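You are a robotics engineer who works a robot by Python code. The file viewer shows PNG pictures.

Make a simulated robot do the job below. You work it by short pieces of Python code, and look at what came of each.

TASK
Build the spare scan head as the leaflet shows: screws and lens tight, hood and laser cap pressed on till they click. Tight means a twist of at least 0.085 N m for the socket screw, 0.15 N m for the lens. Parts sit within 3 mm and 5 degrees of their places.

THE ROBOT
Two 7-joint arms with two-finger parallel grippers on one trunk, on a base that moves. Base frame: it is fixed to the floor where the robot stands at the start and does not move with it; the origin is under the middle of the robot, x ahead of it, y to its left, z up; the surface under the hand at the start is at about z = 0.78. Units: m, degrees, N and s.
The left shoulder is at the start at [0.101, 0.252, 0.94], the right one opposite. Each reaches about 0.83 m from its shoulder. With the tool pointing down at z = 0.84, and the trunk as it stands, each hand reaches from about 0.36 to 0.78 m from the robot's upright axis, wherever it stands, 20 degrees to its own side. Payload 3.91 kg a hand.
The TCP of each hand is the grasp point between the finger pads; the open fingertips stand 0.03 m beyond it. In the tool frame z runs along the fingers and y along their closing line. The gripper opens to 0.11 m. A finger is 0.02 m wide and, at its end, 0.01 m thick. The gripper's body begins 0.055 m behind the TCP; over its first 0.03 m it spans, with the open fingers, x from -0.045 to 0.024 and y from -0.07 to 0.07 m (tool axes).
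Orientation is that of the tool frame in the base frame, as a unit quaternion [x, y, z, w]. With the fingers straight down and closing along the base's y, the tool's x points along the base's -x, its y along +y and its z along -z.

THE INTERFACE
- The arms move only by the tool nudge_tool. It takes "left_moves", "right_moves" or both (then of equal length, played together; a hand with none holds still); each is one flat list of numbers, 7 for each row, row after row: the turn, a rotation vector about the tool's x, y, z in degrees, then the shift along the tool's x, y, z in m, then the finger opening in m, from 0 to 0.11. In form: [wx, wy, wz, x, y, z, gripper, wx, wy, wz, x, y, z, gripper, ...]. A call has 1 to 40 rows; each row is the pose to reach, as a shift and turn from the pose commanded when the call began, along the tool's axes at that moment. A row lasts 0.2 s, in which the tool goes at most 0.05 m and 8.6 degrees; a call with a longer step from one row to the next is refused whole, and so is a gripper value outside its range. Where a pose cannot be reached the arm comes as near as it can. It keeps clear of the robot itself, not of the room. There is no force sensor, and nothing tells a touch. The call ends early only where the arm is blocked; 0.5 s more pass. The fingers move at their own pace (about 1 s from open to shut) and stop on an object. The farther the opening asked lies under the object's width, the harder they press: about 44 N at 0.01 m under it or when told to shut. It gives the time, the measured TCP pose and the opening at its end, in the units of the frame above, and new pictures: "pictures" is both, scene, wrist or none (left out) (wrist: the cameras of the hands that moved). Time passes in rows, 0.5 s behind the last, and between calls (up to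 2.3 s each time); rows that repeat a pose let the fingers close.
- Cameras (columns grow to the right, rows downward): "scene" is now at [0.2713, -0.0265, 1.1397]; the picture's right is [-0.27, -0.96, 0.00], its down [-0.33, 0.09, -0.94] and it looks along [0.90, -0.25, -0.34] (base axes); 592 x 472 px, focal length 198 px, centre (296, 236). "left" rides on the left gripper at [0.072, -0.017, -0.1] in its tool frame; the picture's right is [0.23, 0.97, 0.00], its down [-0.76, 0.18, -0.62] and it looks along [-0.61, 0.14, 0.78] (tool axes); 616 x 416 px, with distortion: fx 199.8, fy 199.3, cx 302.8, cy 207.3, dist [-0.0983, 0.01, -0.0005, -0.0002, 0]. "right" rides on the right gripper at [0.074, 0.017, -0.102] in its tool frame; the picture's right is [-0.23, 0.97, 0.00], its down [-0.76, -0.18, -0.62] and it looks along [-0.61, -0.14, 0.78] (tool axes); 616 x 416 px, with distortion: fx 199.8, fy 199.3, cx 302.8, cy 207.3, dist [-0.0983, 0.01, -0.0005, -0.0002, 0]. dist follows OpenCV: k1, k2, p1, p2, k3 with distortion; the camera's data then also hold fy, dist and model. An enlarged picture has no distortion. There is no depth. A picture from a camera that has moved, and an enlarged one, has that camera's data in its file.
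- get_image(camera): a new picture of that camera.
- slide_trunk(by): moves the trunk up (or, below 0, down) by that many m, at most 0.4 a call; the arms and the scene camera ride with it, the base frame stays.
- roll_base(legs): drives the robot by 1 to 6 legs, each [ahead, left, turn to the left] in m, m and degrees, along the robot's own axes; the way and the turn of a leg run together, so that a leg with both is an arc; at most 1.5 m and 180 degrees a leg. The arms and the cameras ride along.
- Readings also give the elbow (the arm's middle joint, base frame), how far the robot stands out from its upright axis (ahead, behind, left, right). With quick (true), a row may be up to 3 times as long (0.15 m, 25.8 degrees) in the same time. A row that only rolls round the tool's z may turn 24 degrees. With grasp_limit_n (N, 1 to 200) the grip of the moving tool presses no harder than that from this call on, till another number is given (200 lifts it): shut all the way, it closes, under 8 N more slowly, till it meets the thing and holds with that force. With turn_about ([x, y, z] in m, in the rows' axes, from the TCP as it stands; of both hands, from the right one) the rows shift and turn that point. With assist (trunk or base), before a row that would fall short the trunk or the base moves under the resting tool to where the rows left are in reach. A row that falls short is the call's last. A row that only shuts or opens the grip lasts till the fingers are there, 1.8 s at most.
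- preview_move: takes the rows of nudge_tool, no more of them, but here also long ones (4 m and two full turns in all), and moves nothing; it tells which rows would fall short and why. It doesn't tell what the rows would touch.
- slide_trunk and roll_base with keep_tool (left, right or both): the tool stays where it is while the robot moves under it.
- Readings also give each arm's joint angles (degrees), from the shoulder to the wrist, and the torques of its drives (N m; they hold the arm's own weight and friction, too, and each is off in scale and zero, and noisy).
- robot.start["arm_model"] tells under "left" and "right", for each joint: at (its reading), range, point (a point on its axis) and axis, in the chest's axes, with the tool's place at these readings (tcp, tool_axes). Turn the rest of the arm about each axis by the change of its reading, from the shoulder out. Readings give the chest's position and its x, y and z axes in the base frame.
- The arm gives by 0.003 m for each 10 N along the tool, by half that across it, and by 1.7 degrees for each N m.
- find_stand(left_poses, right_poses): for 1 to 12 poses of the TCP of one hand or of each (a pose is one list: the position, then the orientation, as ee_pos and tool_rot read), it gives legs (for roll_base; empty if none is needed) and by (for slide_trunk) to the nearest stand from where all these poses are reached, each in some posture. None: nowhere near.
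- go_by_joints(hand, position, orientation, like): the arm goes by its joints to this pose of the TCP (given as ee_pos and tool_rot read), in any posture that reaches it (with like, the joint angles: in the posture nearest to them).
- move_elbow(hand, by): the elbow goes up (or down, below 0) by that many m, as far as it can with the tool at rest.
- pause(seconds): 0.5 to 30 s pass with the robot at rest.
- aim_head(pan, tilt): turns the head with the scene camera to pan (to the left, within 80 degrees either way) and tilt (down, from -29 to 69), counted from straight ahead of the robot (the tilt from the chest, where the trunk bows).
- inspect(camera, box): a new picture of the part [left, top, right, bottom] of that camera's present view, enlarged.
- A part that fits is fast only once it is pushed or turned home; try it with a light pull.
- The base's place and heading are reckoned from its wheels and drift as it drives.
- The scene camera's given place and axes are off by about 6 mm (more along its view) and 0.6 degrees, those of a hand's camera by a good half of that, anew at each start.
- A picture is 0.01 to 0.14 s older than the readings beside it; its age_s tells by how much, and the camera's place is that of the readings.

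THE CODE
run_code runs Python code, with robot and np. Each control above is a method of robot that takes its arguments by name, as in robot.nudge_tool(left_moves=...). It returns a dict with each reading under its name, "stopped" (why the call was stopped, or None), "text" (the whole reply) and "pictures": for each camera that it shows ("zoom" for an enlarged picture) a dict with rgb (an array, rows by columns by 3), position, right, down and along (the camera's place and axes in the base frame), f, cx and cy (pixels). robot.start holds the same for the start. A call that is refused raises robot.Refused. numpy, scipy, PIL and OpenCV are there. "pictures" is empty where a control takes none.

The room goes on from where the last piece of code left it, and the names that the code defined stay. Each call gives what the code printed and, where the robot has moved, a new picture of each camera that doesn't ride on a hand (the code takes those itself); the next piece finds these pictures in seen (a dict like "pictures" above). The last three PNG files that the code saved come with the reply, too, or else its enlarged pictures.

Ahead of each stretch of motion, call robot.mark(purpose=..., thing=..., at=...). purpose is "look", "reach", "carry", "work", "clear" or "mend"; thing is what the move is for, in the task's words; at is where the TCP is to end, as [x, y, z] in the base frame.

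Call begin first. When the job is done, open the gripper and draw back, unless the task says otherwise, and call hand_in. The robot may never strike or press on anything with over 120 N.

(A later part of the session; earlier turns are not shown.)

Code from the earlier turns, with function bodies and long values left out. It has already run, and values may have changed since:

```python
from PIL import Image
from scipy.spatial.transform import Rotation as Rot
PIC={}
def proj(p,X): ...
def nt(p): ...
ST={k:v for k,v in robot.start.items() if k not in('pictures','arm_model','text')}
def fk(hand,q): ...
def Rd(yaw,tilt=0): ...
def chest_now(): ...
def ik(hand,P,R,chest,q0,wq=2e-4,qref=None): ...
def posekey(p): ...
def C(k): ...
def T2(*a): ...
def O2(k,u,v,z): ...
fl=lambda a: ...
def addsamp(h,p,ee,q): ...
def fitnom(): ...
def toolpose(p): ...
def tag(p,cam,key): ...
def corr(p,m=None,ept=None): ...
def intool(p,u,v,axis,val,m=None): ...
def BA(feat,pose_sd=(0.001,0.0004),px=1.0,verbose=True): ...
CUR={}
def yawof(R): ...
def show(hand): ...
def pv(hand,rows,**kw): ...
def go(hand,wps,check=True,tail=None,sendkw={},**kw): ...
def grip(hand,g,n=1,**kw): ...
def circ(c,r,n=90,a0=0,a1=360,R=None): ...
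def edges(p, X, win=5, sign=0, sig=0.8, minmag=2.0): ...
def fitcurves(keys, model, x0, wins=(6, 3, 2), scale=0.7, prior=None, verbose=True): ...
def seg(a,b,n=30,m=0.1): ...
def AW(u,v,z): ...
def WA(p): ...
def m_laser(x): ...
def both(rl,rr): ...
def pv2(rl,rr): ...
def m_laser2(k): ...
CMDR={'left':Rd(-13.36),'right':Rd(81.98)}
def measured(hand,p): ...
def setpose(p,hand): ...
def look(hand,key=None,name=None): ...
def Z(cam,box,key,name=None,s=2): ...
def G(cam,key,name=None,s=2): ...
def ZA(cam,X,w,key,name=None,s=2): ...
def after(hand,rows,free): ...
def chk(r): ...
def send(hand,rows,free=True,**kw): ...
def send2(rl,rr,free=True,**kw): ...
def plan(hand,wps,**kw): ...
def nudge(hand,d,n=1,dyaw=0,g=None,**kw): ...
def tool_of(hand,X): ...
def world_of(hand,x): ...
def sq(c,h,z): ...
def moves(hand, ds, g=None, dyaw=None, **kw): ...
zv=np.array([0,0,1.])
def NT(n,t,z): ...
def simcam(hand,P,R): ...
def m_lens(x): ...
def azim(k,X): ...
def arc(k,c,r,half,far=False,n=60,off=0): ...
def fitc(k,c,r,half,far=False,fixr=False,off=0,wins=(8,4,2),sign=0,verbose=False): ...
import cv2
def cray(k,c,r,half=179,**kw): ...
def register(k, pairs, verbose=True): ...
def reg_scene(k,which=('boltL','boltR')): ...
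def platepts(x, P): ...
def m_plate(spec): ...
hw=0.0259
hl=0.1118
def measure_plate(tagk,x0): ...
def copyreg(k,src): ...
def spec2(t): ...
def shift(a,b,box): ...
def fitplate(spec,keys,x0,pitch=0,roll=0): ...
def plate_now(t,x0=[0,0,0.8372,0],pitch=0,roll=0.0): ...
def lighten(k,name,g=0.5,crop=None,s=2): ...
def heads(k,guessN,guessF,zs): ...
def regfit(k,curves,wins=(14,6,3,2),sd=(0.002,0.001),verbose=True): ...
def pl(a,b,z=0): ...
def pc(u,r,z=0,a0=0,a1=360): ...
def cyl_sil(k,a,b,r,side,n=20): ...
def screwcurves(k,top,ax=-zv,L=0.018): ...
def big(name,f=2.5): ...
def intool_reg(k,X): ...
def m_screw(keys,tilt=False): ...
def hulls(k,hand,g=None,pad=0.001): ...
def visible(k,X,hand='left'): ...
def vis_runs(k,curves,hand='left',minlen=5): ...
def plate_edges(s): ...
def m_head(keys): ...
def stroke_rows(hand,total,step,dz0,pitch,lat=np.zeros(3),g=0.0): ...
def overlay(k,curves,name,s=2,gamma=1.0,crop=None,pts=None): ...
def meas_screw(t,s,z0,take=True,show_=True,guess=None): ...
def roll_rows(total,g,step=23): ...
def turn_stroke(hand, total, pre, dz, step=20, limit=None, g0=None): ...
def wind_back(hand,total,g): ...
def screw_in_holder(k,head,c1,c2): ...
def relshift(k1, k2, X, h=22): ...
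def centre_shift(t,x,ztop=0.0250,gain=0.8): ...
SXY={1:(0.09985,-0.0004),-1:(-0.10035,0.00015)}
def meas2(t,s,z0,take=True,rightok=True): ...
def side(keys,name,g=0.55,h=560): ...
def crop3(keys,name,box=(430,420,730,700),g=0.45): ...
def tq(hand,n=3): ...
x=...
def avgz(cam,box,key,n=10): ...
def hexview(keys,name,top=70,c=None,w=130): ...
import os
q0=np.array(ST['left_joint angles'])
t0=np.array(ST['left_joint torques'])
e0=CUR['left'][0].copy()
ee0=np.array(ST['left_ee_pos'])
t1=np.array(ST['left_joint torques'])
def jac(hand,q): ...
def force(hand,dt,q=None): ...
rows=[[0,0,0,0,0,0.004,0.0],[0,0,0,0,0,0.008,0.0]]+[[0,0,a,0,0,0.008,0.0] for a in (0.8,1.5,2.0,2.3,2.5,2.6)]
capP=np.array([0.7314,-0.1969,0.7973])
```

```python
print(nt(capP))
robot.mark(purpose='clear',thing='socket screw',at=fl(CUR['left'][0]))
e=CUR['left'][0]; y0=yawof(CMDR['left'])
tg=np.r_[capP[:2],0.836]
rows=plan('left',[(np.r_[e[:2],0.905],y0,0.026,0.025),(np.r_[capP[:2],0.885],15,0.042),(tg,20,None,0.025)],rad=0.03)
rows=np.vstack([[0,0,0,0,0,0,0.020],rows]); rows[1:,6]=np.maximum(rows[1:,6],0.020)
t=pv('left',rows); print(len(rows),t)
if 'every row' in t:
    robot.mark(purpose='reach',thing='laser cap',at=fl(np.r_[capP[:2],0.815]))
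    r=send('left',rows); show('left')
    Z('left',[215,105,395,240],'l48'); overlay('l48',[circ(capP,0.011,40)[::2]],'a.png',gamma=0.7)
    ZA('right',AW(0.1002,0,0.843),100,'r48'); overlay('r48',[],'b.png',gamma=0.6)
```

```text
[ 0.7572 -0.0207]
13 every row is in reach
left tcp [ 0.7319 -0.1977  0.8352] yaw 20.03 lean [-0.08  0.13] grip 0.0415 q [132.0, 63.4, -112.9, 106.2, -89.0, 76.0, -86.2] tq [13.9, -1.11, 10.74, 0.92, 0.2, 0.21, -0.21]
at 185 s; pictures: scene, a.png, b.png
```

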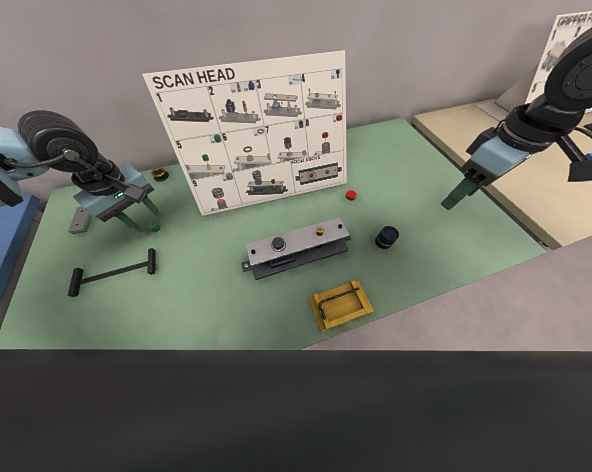

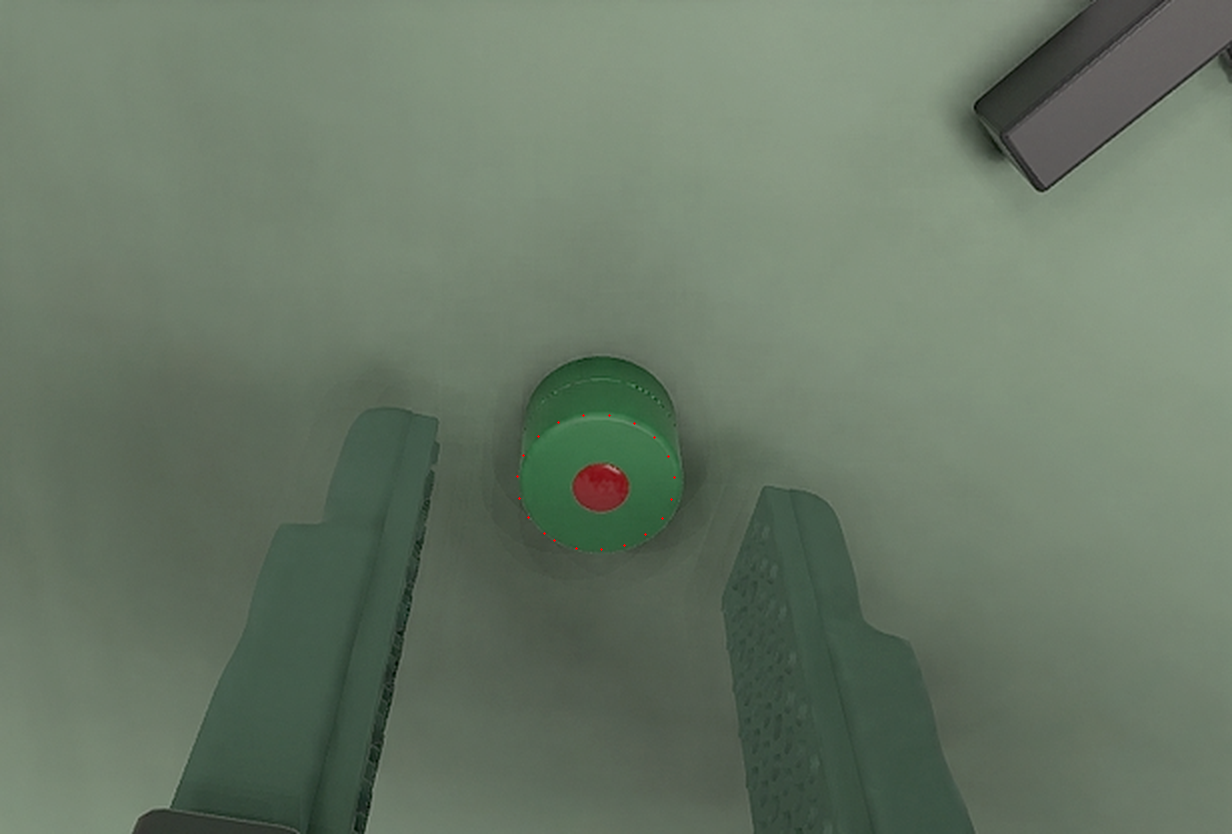

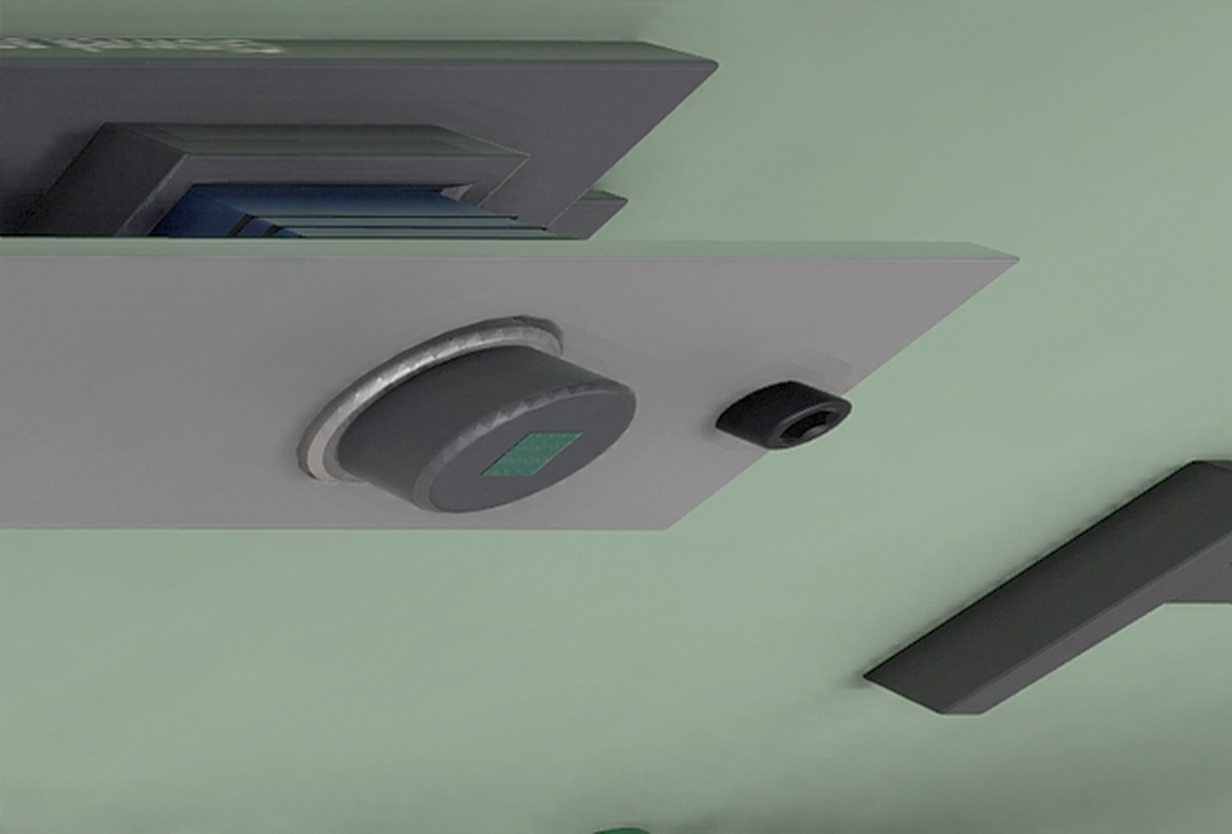

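```python
def headz(r_,s,z0=0.8433):
    H=AW(s*0.1002,0,0.8372)
    copyreg(r_,'r22' if s>0 else 'r14')
    regfit(r_,vis_runs(r_,[pl((s*hl,hw),(s*hl,-hw)),pl((s*hl,-hw),(s*0.04,-hw)),pl((s*hl,hw),(s*0.04,hw))]),wins=(4,2),sd=(0.0005,0.0005),verbose=False)
    a=azim(r_,H); z=fitcurves([r_],lambda y:[(r_,circ(AW(*SXY[s],y[0]-0.0004),0.0048,30,a+130,a+230),0)],[z0],wins=(5,3,2),verbose=False)[0]
    return z
for k,s in (('r48',1),('r43',1),('r43b',-1),('r39',-1)): print(k,s,round(headz(k,s,0.8435)*1000,2))
im=Image.new('RGB',(1200,1000))
for i,(k,s) in enumerate((('r43',1),('r48',1),('r39',-1),('r43b',-1))):
    c=2*proj(C(k),AW(*SXY[s],0.84))[0]
    im.paste(overlay(k,[circ(AW(*SXY[s],0.8372),0.005,30)],None,gamma=0.5).crop((int(c[0]-120),int(c[1]-100),int(c[0]+120),int(c[1]+100))).resize((600,500),Image.LANCZOS),(600*(i%2),500*(i//2)))
im.save('a.png')
Z('scene',[165,110,275,215],'s48a','b.png'); Z('scene',[255,100,355,195],'s48b','c.png')
```

```text
r48 1 843.55
r43 1 844.03
r43b -1 843.97
r39 -1 843.81
at 185 s; pictures: a.png, b.png, c.png
```

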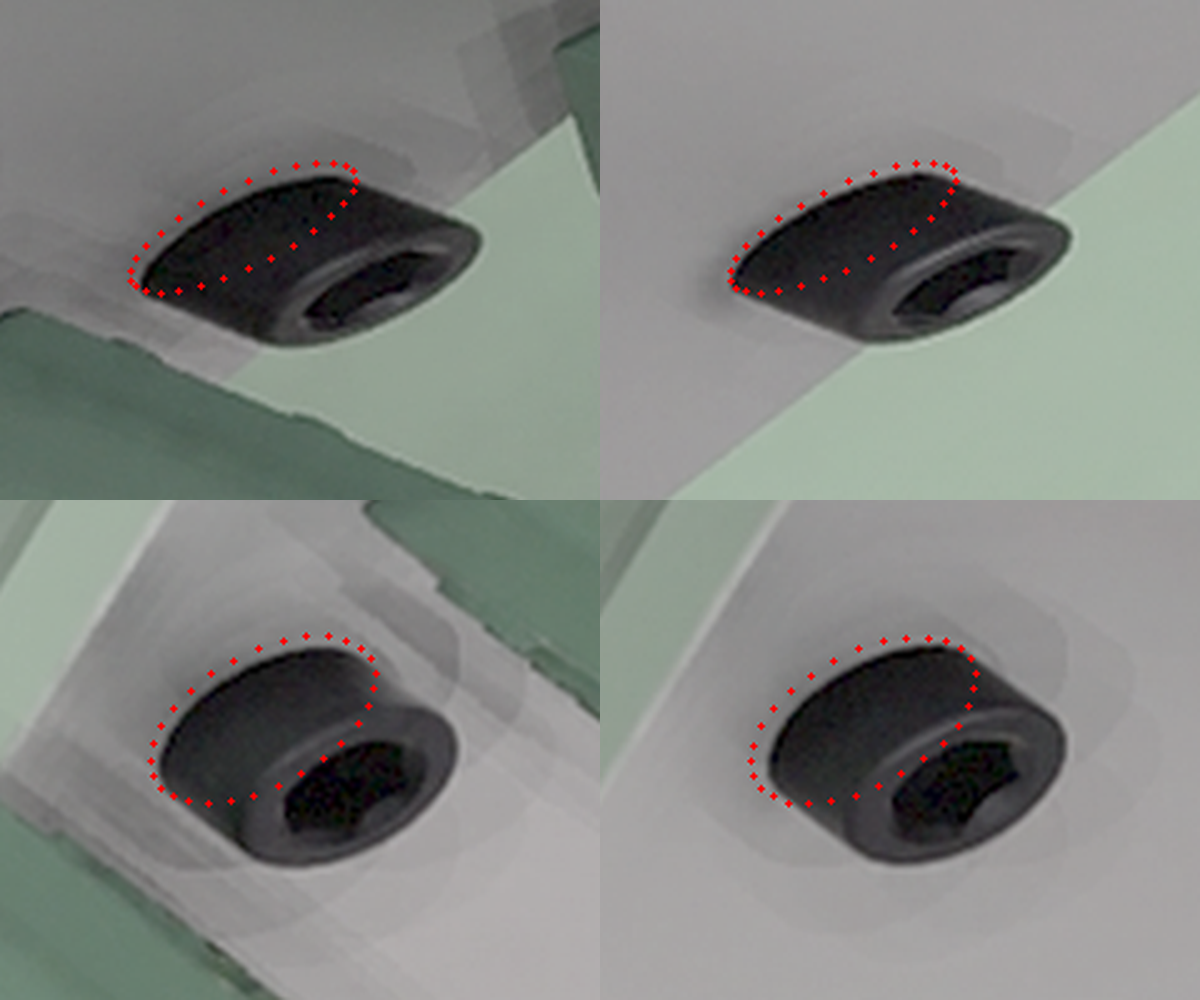

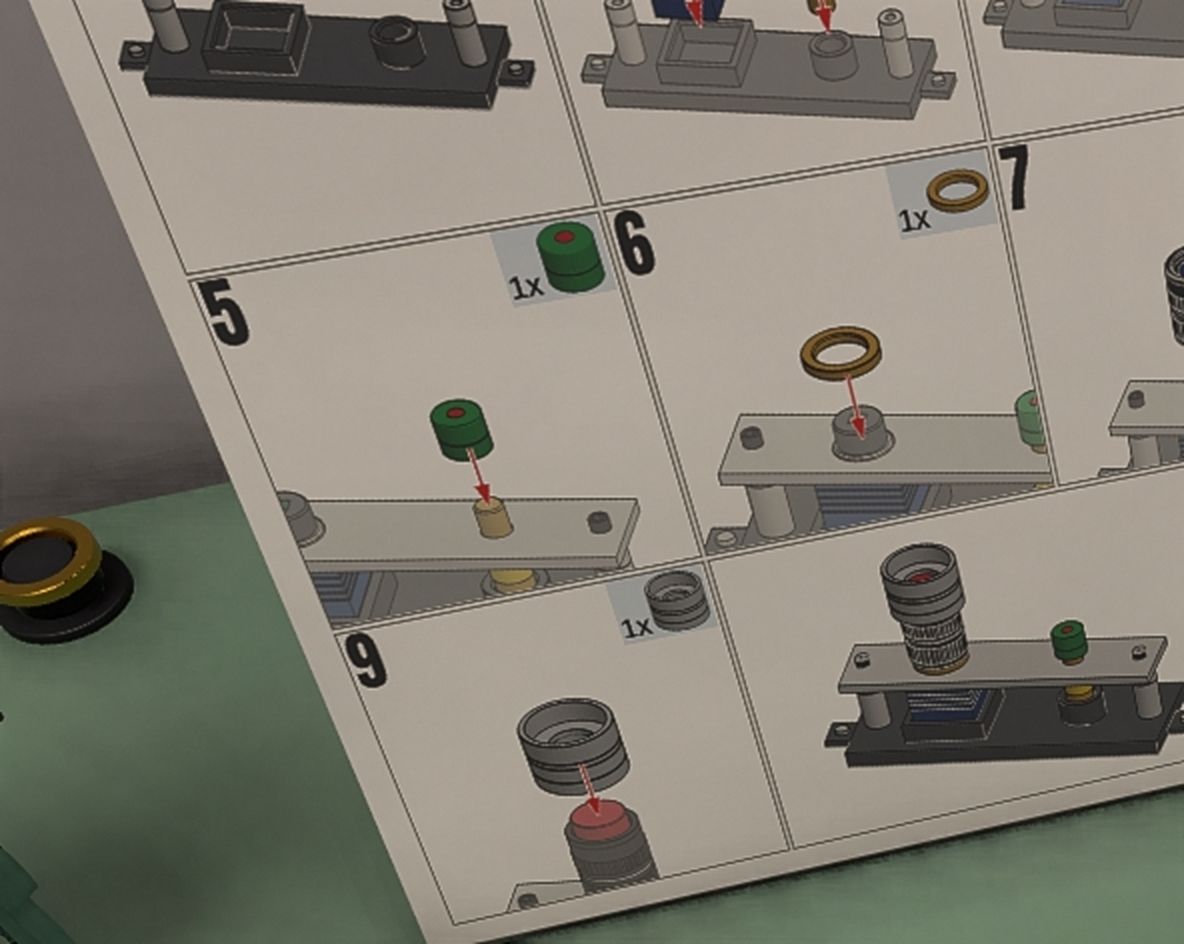

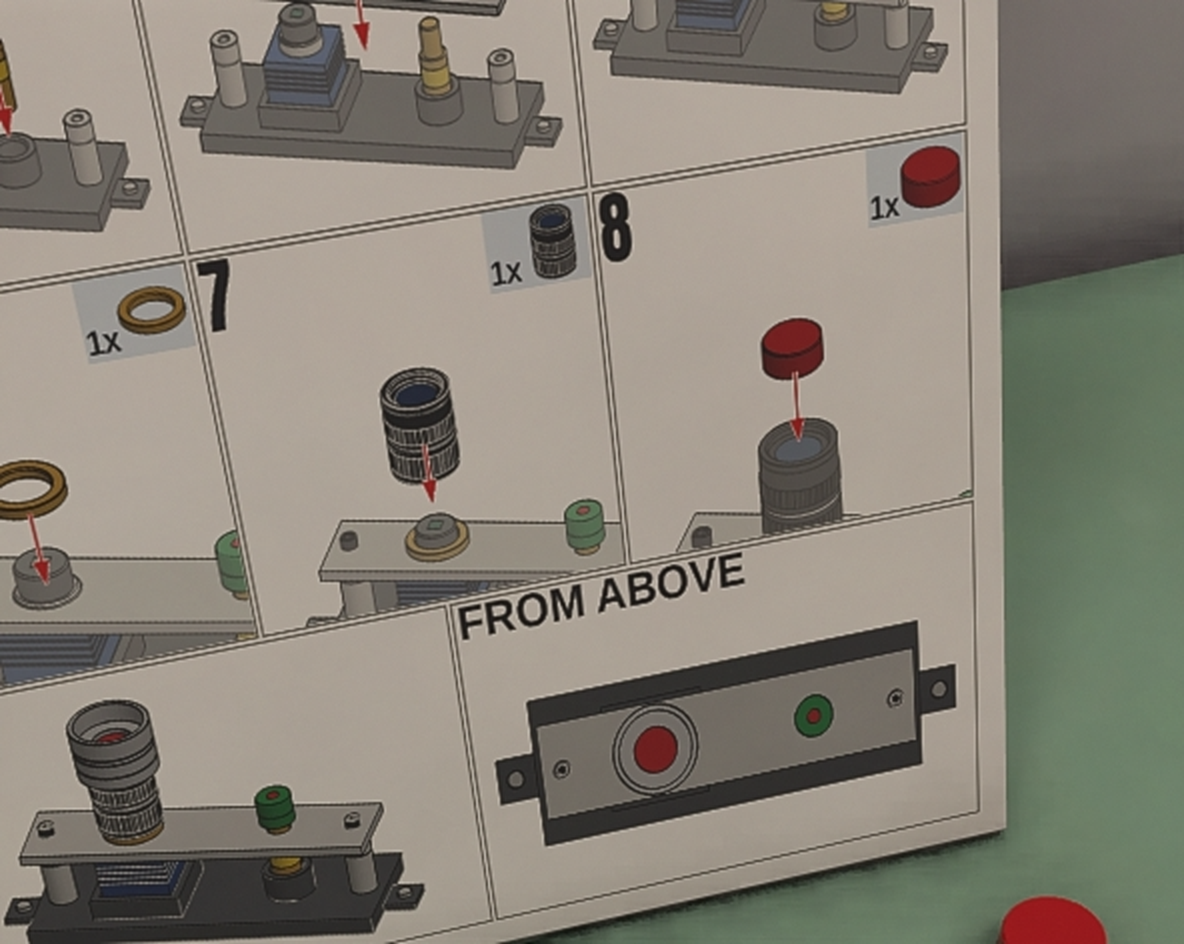

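```python
ks=[k for k in PIC if k[0]=='r' and k[1:3].isdigit() and 22<=int(k[1:3])<=48]
for k in ks:
    p=C(k); c={s:proj(p,AW(*SXY[s],0.84))[0] for s in(1,-1)}
    s=min(c,key=lambda s:np.linalg.norm(c[s]-[308,208])); 
    try: print(k,s,c[s].round(0),p['rgb'].shape, round(float(p['f'])),PIC[k].get('clock'))
    except Exception as ex: print(k,ex)
print(PIC['r39'].keys())
```

```text
r22 1 [392. 207.] (417, 616, 3) 733 None
r23 1 [392. 207.] (417, 616, 3) 733 None
r24 1 [394. 206.] (417, 616, 3) 733 None
r25 1 [392. 204.] (417, 616, 3) 733 None
r26 1 [396. 205.] (417, 616, 3) 733 None
r27 1 [392. 204.] (417, 616, 3) 733 None
r28 1 [392. 205.] (417, 616, 3) 733 None
r29 1 [392. 205.] (417, 616, 3) 733 None
r32 -1 [267. 211.] (417, 616, 3) 935 None
r33 -1 [271. 211.] (417, 616, 3) 935 None
r34 -1 [269. 211.] (417, 616, 3) 935 None
r35 -1 [270. 212.] (417, 616, 3) 935 None
r36 -1 [270. 212.] (417, 616, 3) 935 None
r37 -1 [270. 212.] (417, 616, 3) 935 None
r38 -1 [269. 212.] (417, 616, 3) 935 None
r39 -1 [269. 212.] (417, 616, 3) 935 None
r40 -1 [267. 210.] (417, 616, 3) 935 None
r43 1 [392. 204.] (417, 616, 3) 733 None
r43b -1 [267. 211.] (417, 616, 3) 935 None
r44 1 [391. 206.] (417, 616, 3) 733 None
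r48 1 [392. 206.] (417, 616, 3) 733 None
dict_keys(['position', 'right', 'down', 'along', 'f', 'cx', 'cy', 'age_s', 'rgb', 'cam', 'ep', 'st', 'raw'])
at 185 s; pictures: none, as the robot has not moved
```

```python
ks=['r33','r34','r35','r36','r37','r38','r39','r43b']
def gray(k): return cv2.GaussianBlur(PIC[k]['rgb'].astype(np.float32).mean(2),(0,0),0.8)
def ecc(a,b,box):
    x0,y0,x1,y1=box; W=np.eye(2,3,dtype=np.float32); W[0,2]=x0; W[1,2]=y0
    cc,W=cv2.findTransformECC(a[y0:y1,x0:x1],b,W,cv2.MOTION_TRANSLATION,(3,200,1e-6),None,1); return np.array([W[0,2]-x0,W[1,2]-y0]),cc
ref=gray('r43b'); p=C('r43b'); dz=(proj(p,AW(*SXY[-1],0.844))-proj(p,AW(*SXY[-1],0.843)))[0]; print('px per mm up',dz)
im=Image.new('RGB',(1600,800))
for i,k in enumerate(ks):
    g=gray(k); db,c1=ecc(ref,g,(10,60,150,240)); dp,c2=ecc(ref,g,(225,95,300,125))
    try: ds,c3=ecc(ref,g,(262,200,303,236))
    except: ds,c3=np.zeros(2),0
    print(k,'base',db.round(2),round(c1,3),'plate',dp.round(2),round(c2,3),'screw',ds.round(2),round(c3,3),'dz mm',((ds-db)@dz/(dz@dz)).round(2), 'headz',round(headz(k,-1,0.8438+max(0,5-i)*0.0008)*1000,2))
    c=2*(np.array([272,212])+db)
    im.paste(overlay(k,[],None,gamma=0.45).crop((int(c[0]-90),int(c[1]-80),int(c[0]+110),int(c[1]+120))).resize((400,400),Image.LANCZOS),(400*(i%4),400*(i//4)))
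im.save('d.png')
```

```text
px per mm up [2.8884 2.1715]
r33 base [0.96 0.23] 0.981 plate [ 2.21 -0.4 ] 0.976 screw [0. 0.] 0 dz mm -0.25 headz 848.46
r34 base [-0.72  0.2 ] 0.982 plate [-0.33 -0.26] 0.968 screw [0. 0.] 0 dz mm 0.13 headz 846.52
r35 base [-0.47  0.41] 0.983 plate [-0.24 -0.16] 0.932 screw [8.71 7.26] 0.995 dz mm 3.17 headz 846.43
r36 base [-0.46  0.89] 0.981 plate [-0.01  0.42] 0.933 screw [6.21 5.89] 0.995 dz mm 2.31 headz 845.56
r37 base [-0.19  0.46] 0.984 plate [ 0.22 -0.16] 0.921 screw [3.7 3.5] 0.993 dz mm 1.37 headz 844.63
r38 base [-0.47  0.62] 0.982 plate [-0.8   0.36] 0.926 screw [0.74 1.57] 0.996 dz mm 0.43 headz 843.81
r39 base [-0.49  0.65] 0.982 plate [-0.8   0.35] 0.926 screw [0.75 1.61] 0.996 dz mm 0.43 headz 843.81
r43b base [0. 0.] 1.0 plate [0. 0.] 1.0 screw [0. 0.] 1.0 dz mm 0.0 headz 843.97
at 185 s; pictures: d.png
```

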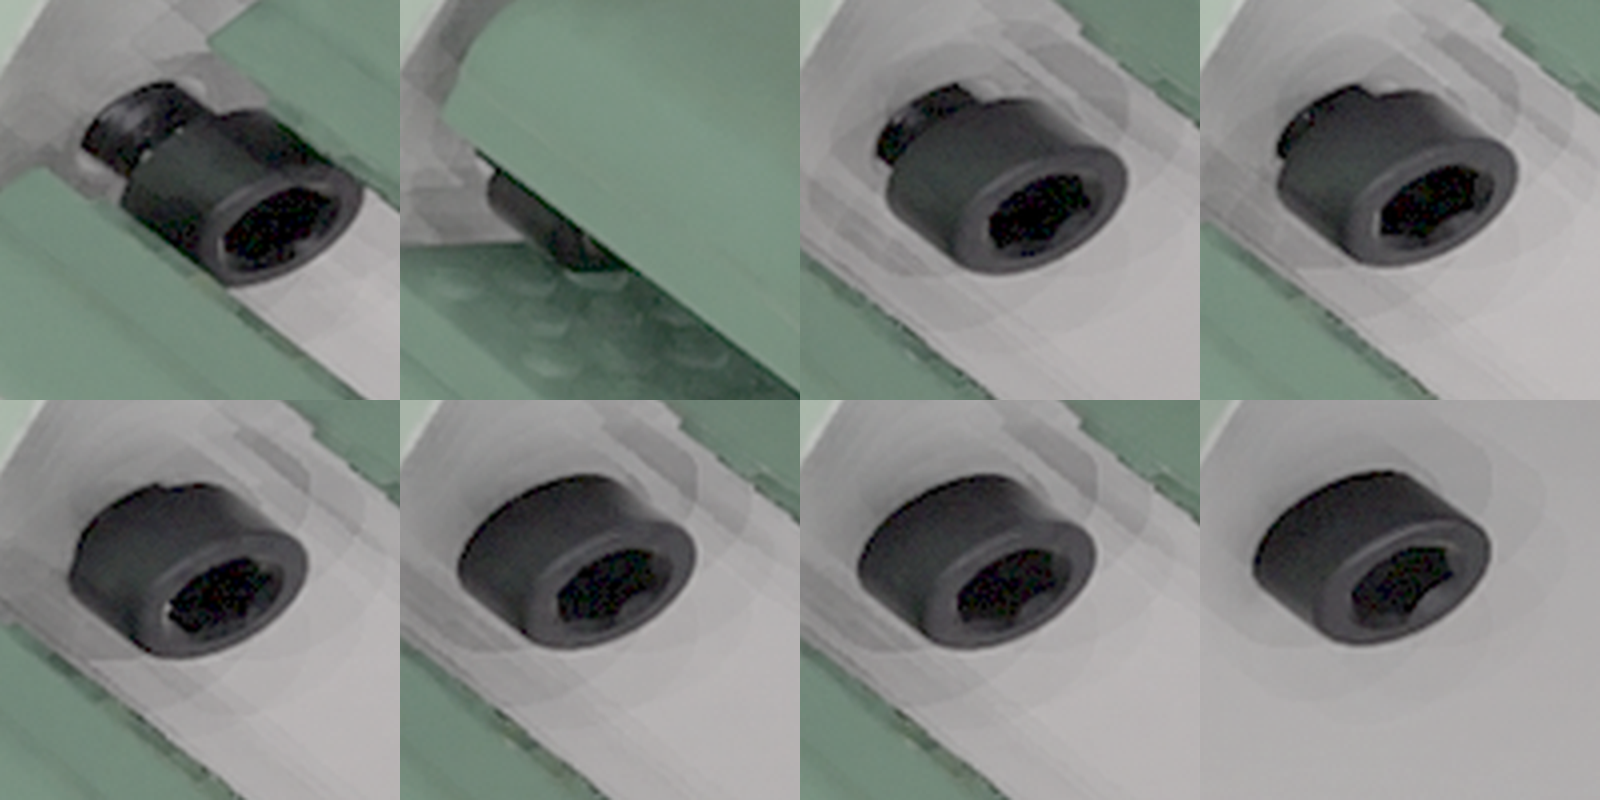

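```python
c,r_,cv=fitc('l48',capP,0.011,100,far=True,verbose=True); print(c,r_)
q=intool_reg('l48',c); print('cap top in tool',q*1000)
e,R=toolpose(PIC['l48'])
sh=np.array([q[0],q[1]+0.0003,q[2]-0.0185]); print(sh*1000)
assert np.abs(sh[:2]).max()<0.004
rows=[[0,0,0,sh[0],sh[1],sh[2]*0.6,0.036],[0,0,0,*sh,0.032],[0,0,0,*sh,0.0]]
r=send('left',np.array(rows),free=False,grasp_limit_n=40); show('left')
Z('left',[215,105,395,240],'l49','a.png')
```

```text
fit [ 0.7309 -0.1962  0.0114] n 70 median |r| 0.15 inliers 1.0
[ 0.7309 -0.1962  0.7973] 0.011403324318260707
cap top in tool [ 0.3524  1.5763 37.8884]
[ 0.3524  1.8763 19.3884]
left tcp [ 0.7288 -0.1957  0.8165] yaw 20.04 lean [-0.06  0.1 ] grip 0.022 q [129.7, 63.3, -113.4, 106.1, -90.7, 73.9, -85.7] tq [14.42, -0.63, 10.61, 0.96, 0.24, 0.17, -0.18]
at 187 s; pictures: scene, a.png
```

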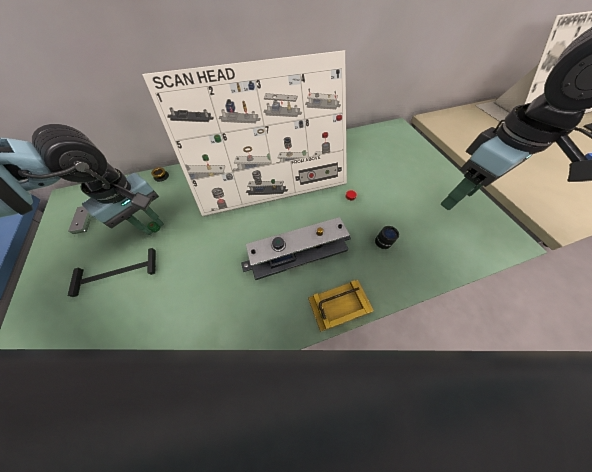

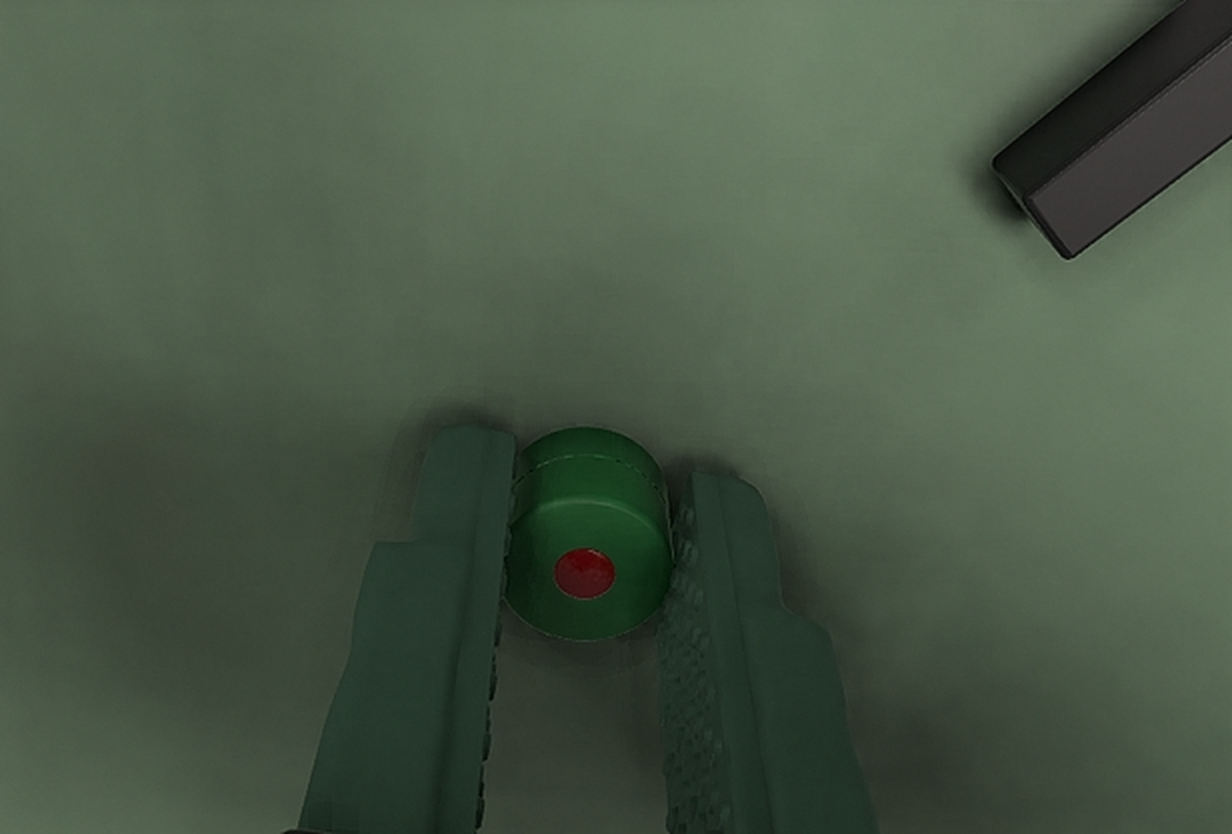

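```python
e,R=toolpose(PIC['l49']); c0=e+R.apply([0,0,0.019]); c0[2]=0.7973
c,r_,cv=fitc('l49',c0,0.0114,50,far=True,fixr=True,verbose=True)
cd,rd,cvd=fitc('l49',c,0.004,179,verbose=True)
cb,rb,cvb=fitc('l49',np.r_[c[:2],0.7803],0.0117,50,fixr=True,verbose=True)
print([ (intool_reg('l49',x)*1000).round(2) for x in (c,cd,cb)])
overlay('l49',[cv[::2],cvd[::3],cvb[::2]],'a.png',gamma=0.6,crop=(400,350,800,700))
ZA('scene',AW(0,0,0.84),125,'s49'); ZA('right',AW(-0.0499,0,0.848),100,'r49')
tipP=AW(-0.0499,0,0.8505); mtP=AW(0.0453,0.0006,0.8514)
overlay('s49',[circ(tipP,0.007,30),circ(mtP,0.012,40)],'b.png',gamma=0.7); overlay('r49',[circ(tipP,0.007,30)],'c.png',gamma=0.7)
```

```text
fit [ 0.7302 -0.1955  0.0114] n 71 median |r| 0.15 inliers 0.93
fit [ 0.7307 -0.1952  0.0039] n 70 median |r| 0.07 inliers 1.0
fit [ 0.7306 -0.1953  0.0117] n 71 median |r| 0.08 inliers 0.99
[array([-1.33, -0.33, 19.19]), array([-1.94, -0.24, 19.19]), array([-1.8 , -0.32, 36.19])]
at 187 s; pictures: a.png, b.png, c.png
```

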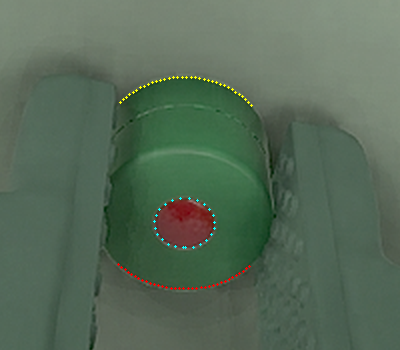

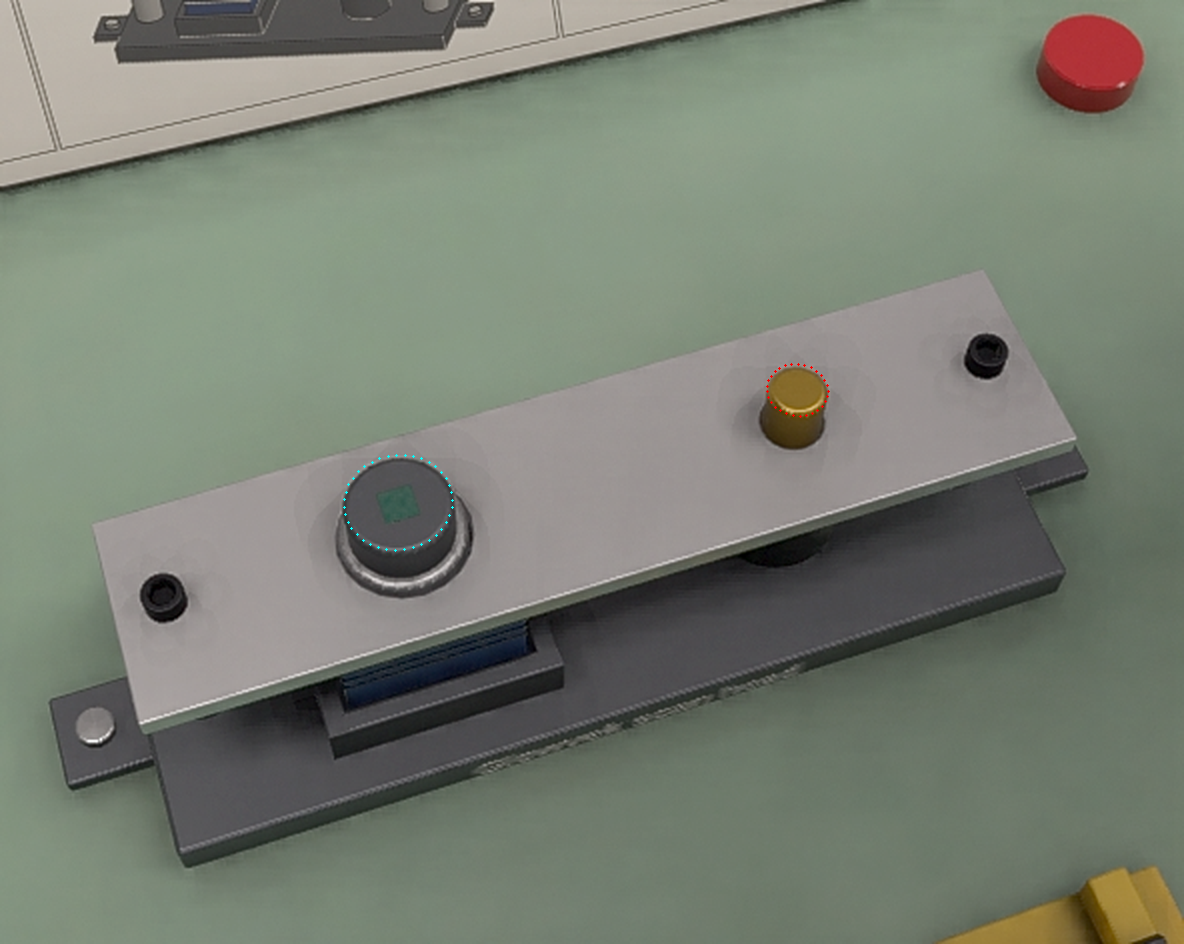

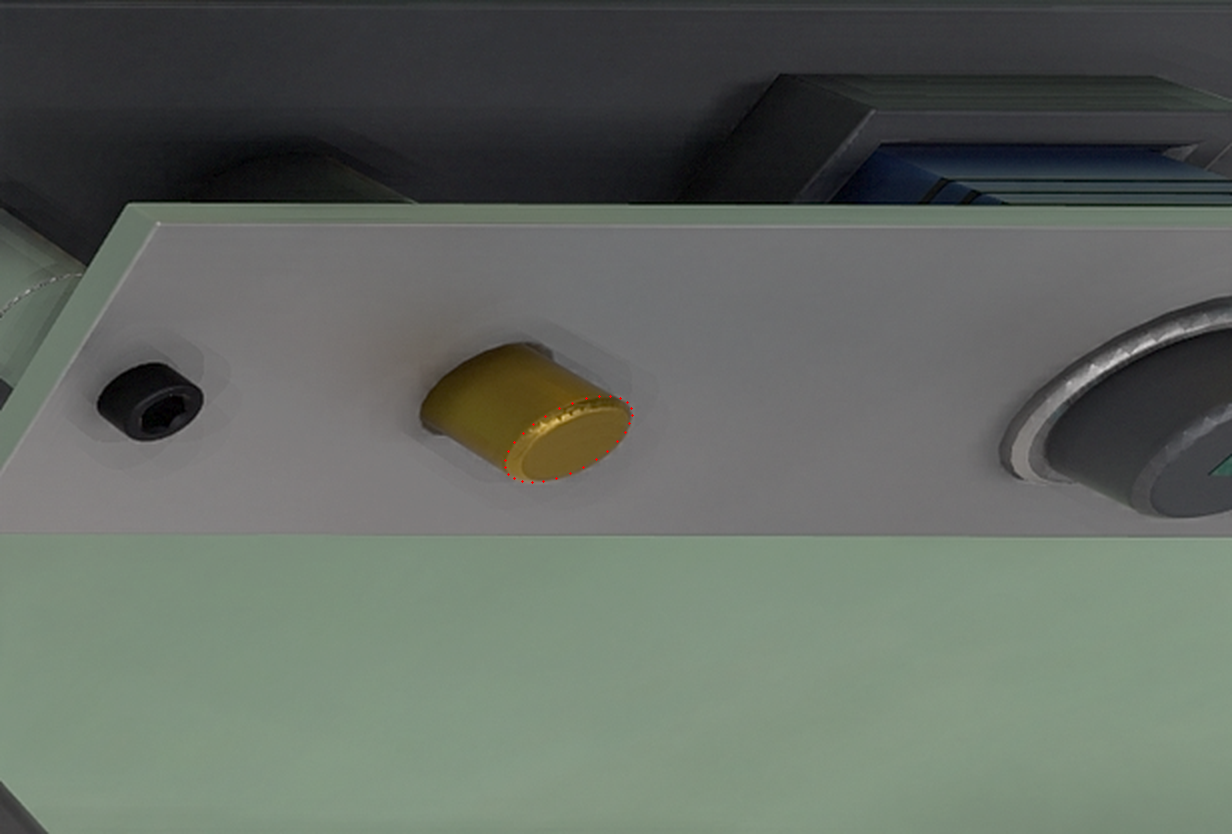

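```python
capT=np.array([-0.0017,-0.0003,0.0365])  # bottom centre in tool
print(nt(tipP),nt(CUR['left'][0]))
def tcp_for(X,T,yaw): return X-Rd(yaw).apply(T)
e=CUR['left'][0]; tg=tcp_for(tipP+[0,0,0.009],capT,52)
rows=plan('left',[(e+[-0.01,0,0.05],None,None,0.03),(NT(0.63,-0.15,0.915),35,None),(tg+[0,0,0.018],52,None),(tg,52,None,0.015)],rad=0.04)
t=pv('left',rows); print(len(rows),t)
if 'every row' in t:
    robot.mark(purpose='carry',thing='laser cap',at=fl(tcp_for(tipP-[0,0,0.008],capT,52)))
    r=send('left',rows); show('left')
    Z('left',[215,85,395,220],'l50'); ZA('right',AW(-0.0499,0,0.852),100,'r50'); ZA('scene',AW(-0.0499,0,0.852),60,'s50')
    for k,n in (('l50','a.png'),('r50','b.png'),('s50','c.png')):
        cb=world_of('left',capT)
        overlay(k,[circ(tipP,0.007,30),circ(cb,0.0117,40),circ(cb+zv*0.0173,0.0114,40)],n,gamma=0.7)
```

```text
[ 0.5796 -0.4004] [ 0.7544 -0.0201]
15 every row is in reach
left tcp [ 0.471  -0.5257  0.8957] yaw 52.11 lean [-0.23 -0.07] grip 0.022 q [132.6, 4.1, -101.9, 94.3, -78.9, 78.2, -7.9] tq [17.79, 3.17, 10.76, 0.04, 0.15, 0.09, -0.19]
at 190 s; pictures: scene, a.png, b.png, c.png
```

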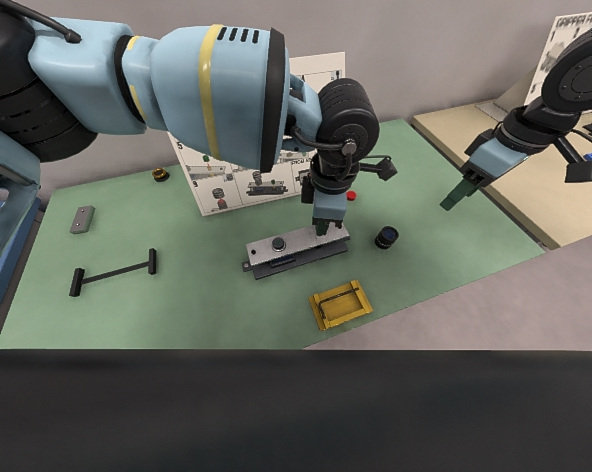

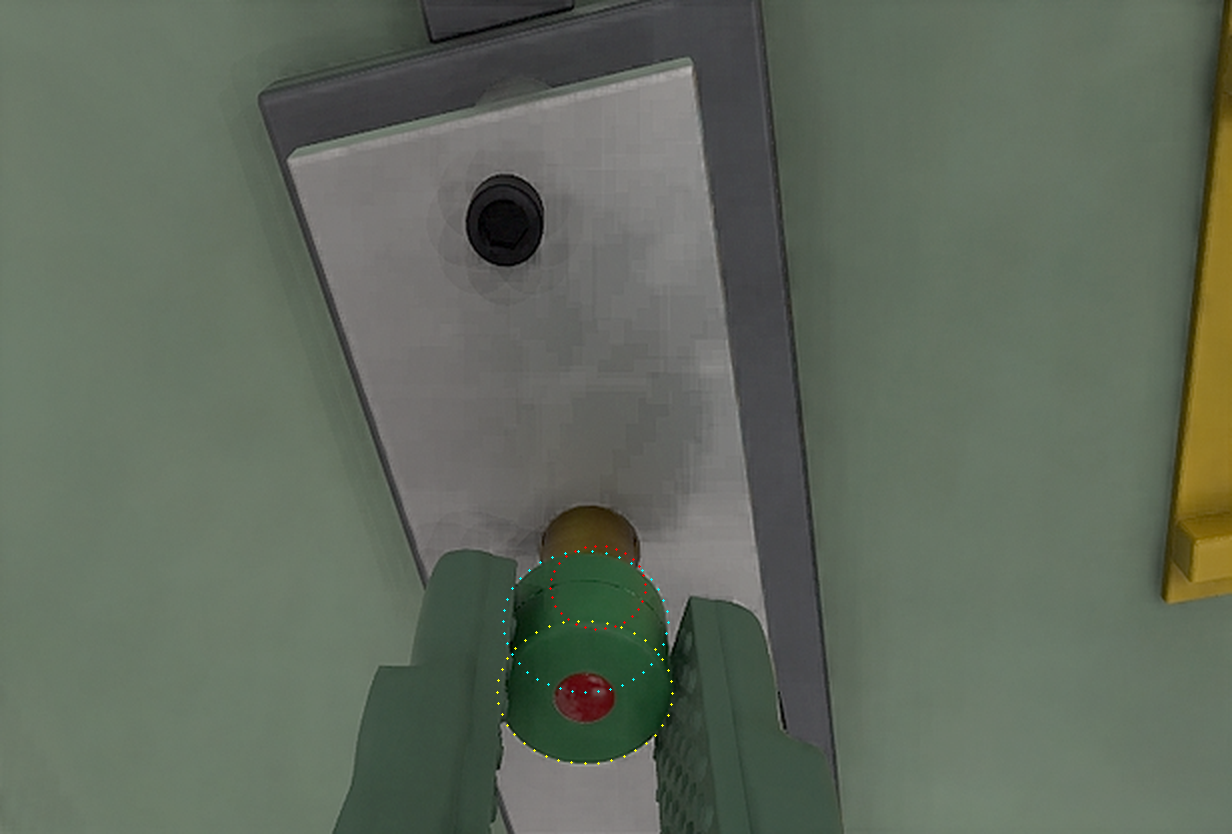

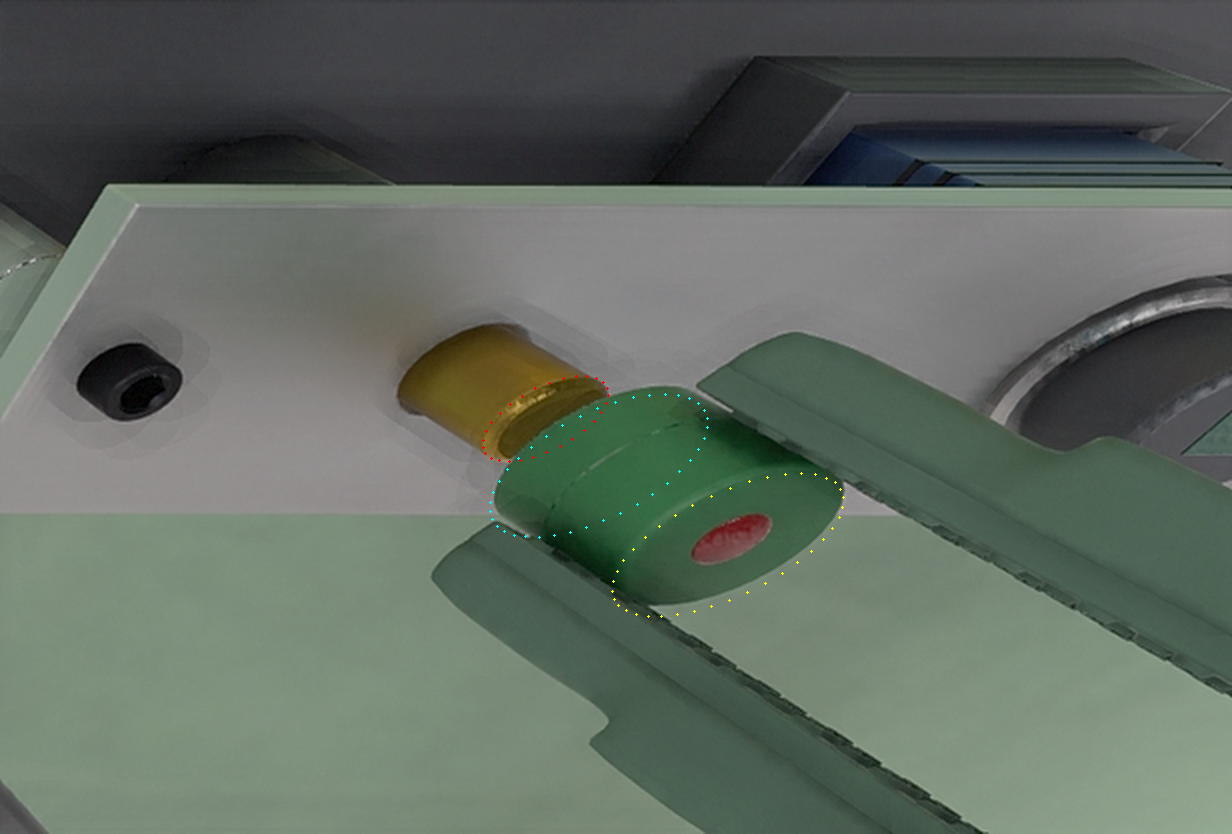

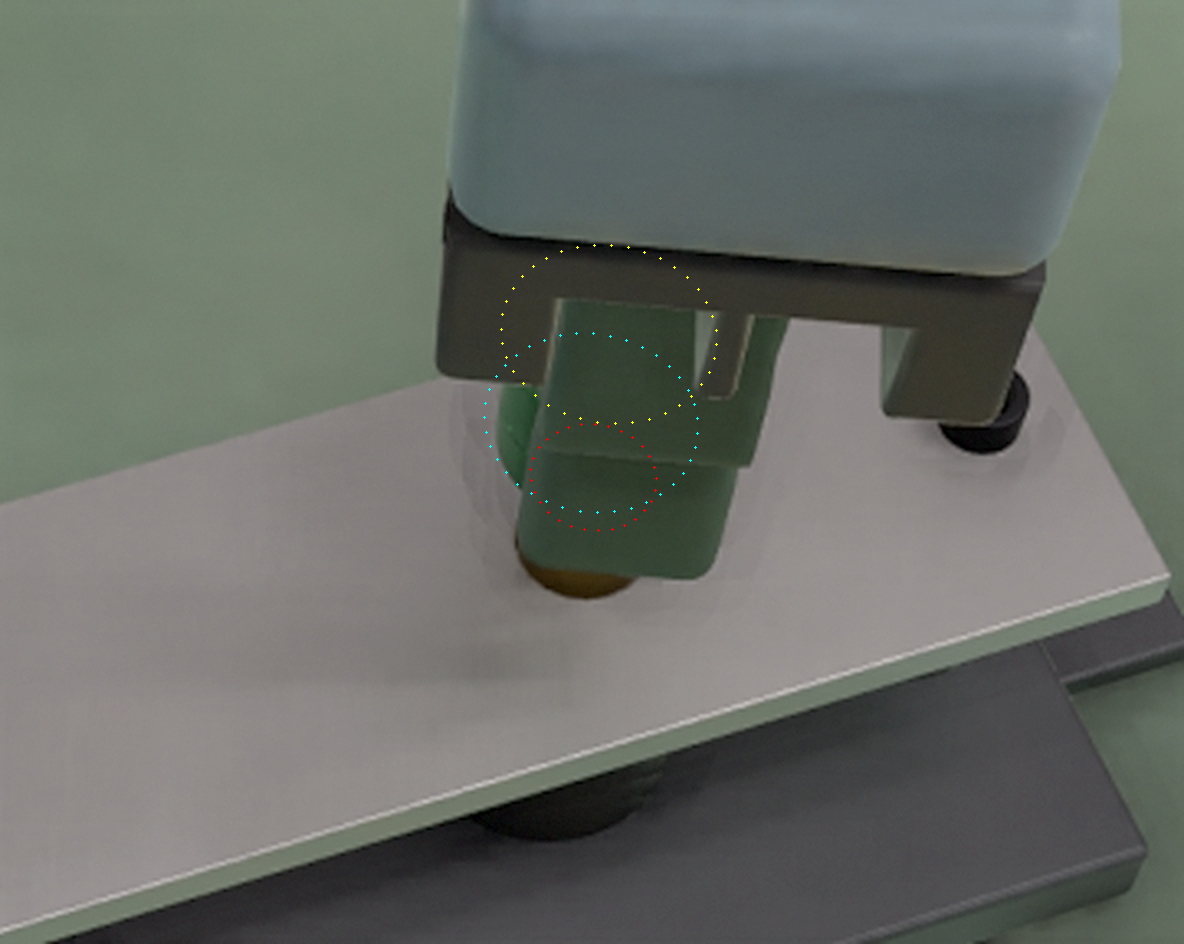

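```python
def inimg(k,X,m=8):
    uv=proj(C(k),X); h,w=PIC[k]['rgb'].shape[:2]; return (uv[:,0]>m)&(uv[:,0]<w-m)&(uv[:,1]>m)&(uv[:,1]<h-m)
def runs(X,v,minlen=5):
    out=[];i=0
    while i<len(v):
        j=i
        while j<len(v) and v[j]: j+=1
        if j-i>=minlen: out.append(X[i:j])
        i=j+1
    return out
def plate_all():
    return [pl((s*hl,hw),(s*hl,-hw)) for s in(1,-1)]+[pl((a,t*hw),(b,t*hw)) for t in(1,-1) for a,b in((-hl,-0.04),(-0.04,0.04),(0.04,hl))]
def farc(k,c,r,half=50,n=40,far=True):
    a=azim(k,c)+(180 if far else 0); return circ(c,r,n,a-half,a+half)
def screwtops(k): return [farc(k,AW(*SXY[s],0.8430),0.0048) for s in(1,-1)]
def regall(k,extra=[],hands=('left',),wins=(10,5,3,2),sd=(0.001,0.001),occ=None):
    cs=[]
    for X in plate_all()+screwtops(k)+extra:
        v=inimg(k,X)
        for h in hands: v&=visible(k,X,h)
        if occ: v&=occ(X)
        cs+=runs(X,v)
    regfit(k,cs,wins=wins,sd=sd); return cs
copyreg('r49','r14'); cs=regall('r49',hands=()); copyreg('s49','s14') ; PIC['s49']['position']=PIC['s49']['position']
p=PIC['s49']; 
for f in ('position','right','down','along'): p[f]=p['raw'][f] if isinstance(p['raw'],dict) and f in p['raw'] else p[f]
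cs=regall('s49',hands=())
m=lambda x:[(k,farc(k,np.r_[x[0],x[1],x[2]-0.0005],x[3],70,50),0) for k in('r49','s49')]+[(k,cyl_sil(k,np.r_[x[:2],0.8405],np.r_[x[:2],0.848],0.007,s),0) for k in ('r49','s49') for s in(-1,1)]
x=fitcurves(['r49','s49'],m,[*tipP,0.0066],wins=(5,3,2)); print('tip',WA(x[:3])*1000,x[3]); tipP=x[:3].copy()
copyreg('r50','r49'); regall('r50'); cs=regall('l50',wins=(14,6,3,2),sd=(0.002,0.001))
cb=toolpose(PIC['l50'])[0]+toolpose(PIC['l50'])[1].apply(capT)
m=lambda x:[(k,circ(x[:3]+zv*0.0173,0.0039,40),0) for k in('r50','l50')]+[(k,farc(k,x[:3]+zv*0.0003,x[3],55,50,far=False),0) for k in('r50','l50')]
xc=fitcurves(['r50','l50'],m,[*cb,0.0117],wins=(8,4,2)); print('cap by left pose',(cb-tipP)*1000,'fit',(xc[:3]-tipP)*1000,xc[3])
overlay('l50',[c[::2] for c in cs]+[circ(tipP*[1,1,0]+zv*0.8372,0.0075,40)]+[c[::2] for k,c,_ in m(xc) if k=='l50'],'a.png',gamma=0.7)
overlay('r50',[circ(tipP-zv*0.0005,0.0066,40)]+[c[::2] for k,c,_ in m(xc) if k=='r50'],'b.png',gamma=0.7,crop=(350,280,900,660))
```

```text
regfit r49 [ 0.49  0.26 -0.23] [-0.011  0.004  0.012] med 0.18
Traceback (most recent call last):
  File "code112", line 26, in <module>
    for f in ('position','right','down','along'): p[f]=p['raw'][f] if isinstance(p['raw'],dict) and f in p['raw'] else p[f]
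                                                                                 ~^^^^^^^
KeyError: 'raw'
at 190 s; pictures: none, as the robot has not moved
```

```python
cs=regall('s49',hands=())
m=lambda x:[(k,farc(k,np.r_[x[0],x[1],x[2]-0.0005],x[3],70,50),0) for k in('r49','s49')]+[(k,cyl_sil(k,np.r_[x[:2],0.8405],np.r_[x[:2],0.848],0.007,s),0) for k in ('r49','s49') for s in(-1,1)]
x=fitcurves(['r49','s49'],m,[*tipP,0.0066],wins=(5,3,2)); print('tip',WA(x[:3])*1000,x[3]); tipP=x[:3].copy()
copyreg('r50','r49'); regall('r50'); cs=regall('l50',wins=(14,6,3,2),sd=(0.002,0.001))
cb=toolpose(PIC['l50'])[0]+toolpose(PIC['l50'])[1].apply(capT)
m=lambda x:[(k,circ(x[:3]+zv*0.0173,0.0039,40),0) for k in('r50','l50')]+[(k,farc(k,x[:3]+zv*0.0003,x[3],55,50,far=False),0) for k in('r50','l50')]
xc=fitcurves(['r50','l50'],m,[*cb,0.0117],wins=(8,4,2)); print('cap by left pose',(cb-tipP)*1000,'fit',(xc[:3]-tipP)*1000,xc[3])
overlay('l50',[c[::2] for c in cs]+[circ(tipP*[1,1,0]+zv*0.8372,0.0075,40)]+[c[::2] for k,c,_ in m(xc) if k=='l50'],'a.png',gamma=0.7)
overlay('r50',[circ(tipP-zv*0.0005,0.0066,40)]+[c[::2] for k,c,_ in m(xc) if k=='r50'],'b.png',gamma=0.7,crop=(350,280,900,660))
```

```text
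regfit s49 [ 0.77 -0.27 -3.27] [0.029 0.019 0.009] med 0.23
fit [ 0.4701 -0.5249  0.8509  0.0068] n 180 median |r| 0.2 inliers 0.95
tip [-50.2107   0.0256 850.861 ] 0.006798482277668098
regfit r50 [ 2.06 -1.08  0.59] [-0.011 -0.028 -0.02 ] med 0.28
regfit l50 [-1.76 -0.1  -0.89] [0.001 0.001 0.003] med 0.3
fit [ 0.4701 -0.5255  0.86    0.0116] n 144 median |r| 0.25 inliers 0.78
cap by left pose [0.3156 0.2107 7.4153] fit [ 0.0551 -0.6284  9.1759] 0.011624596523242872
at 190 s; pictures: a.png, b.png
```

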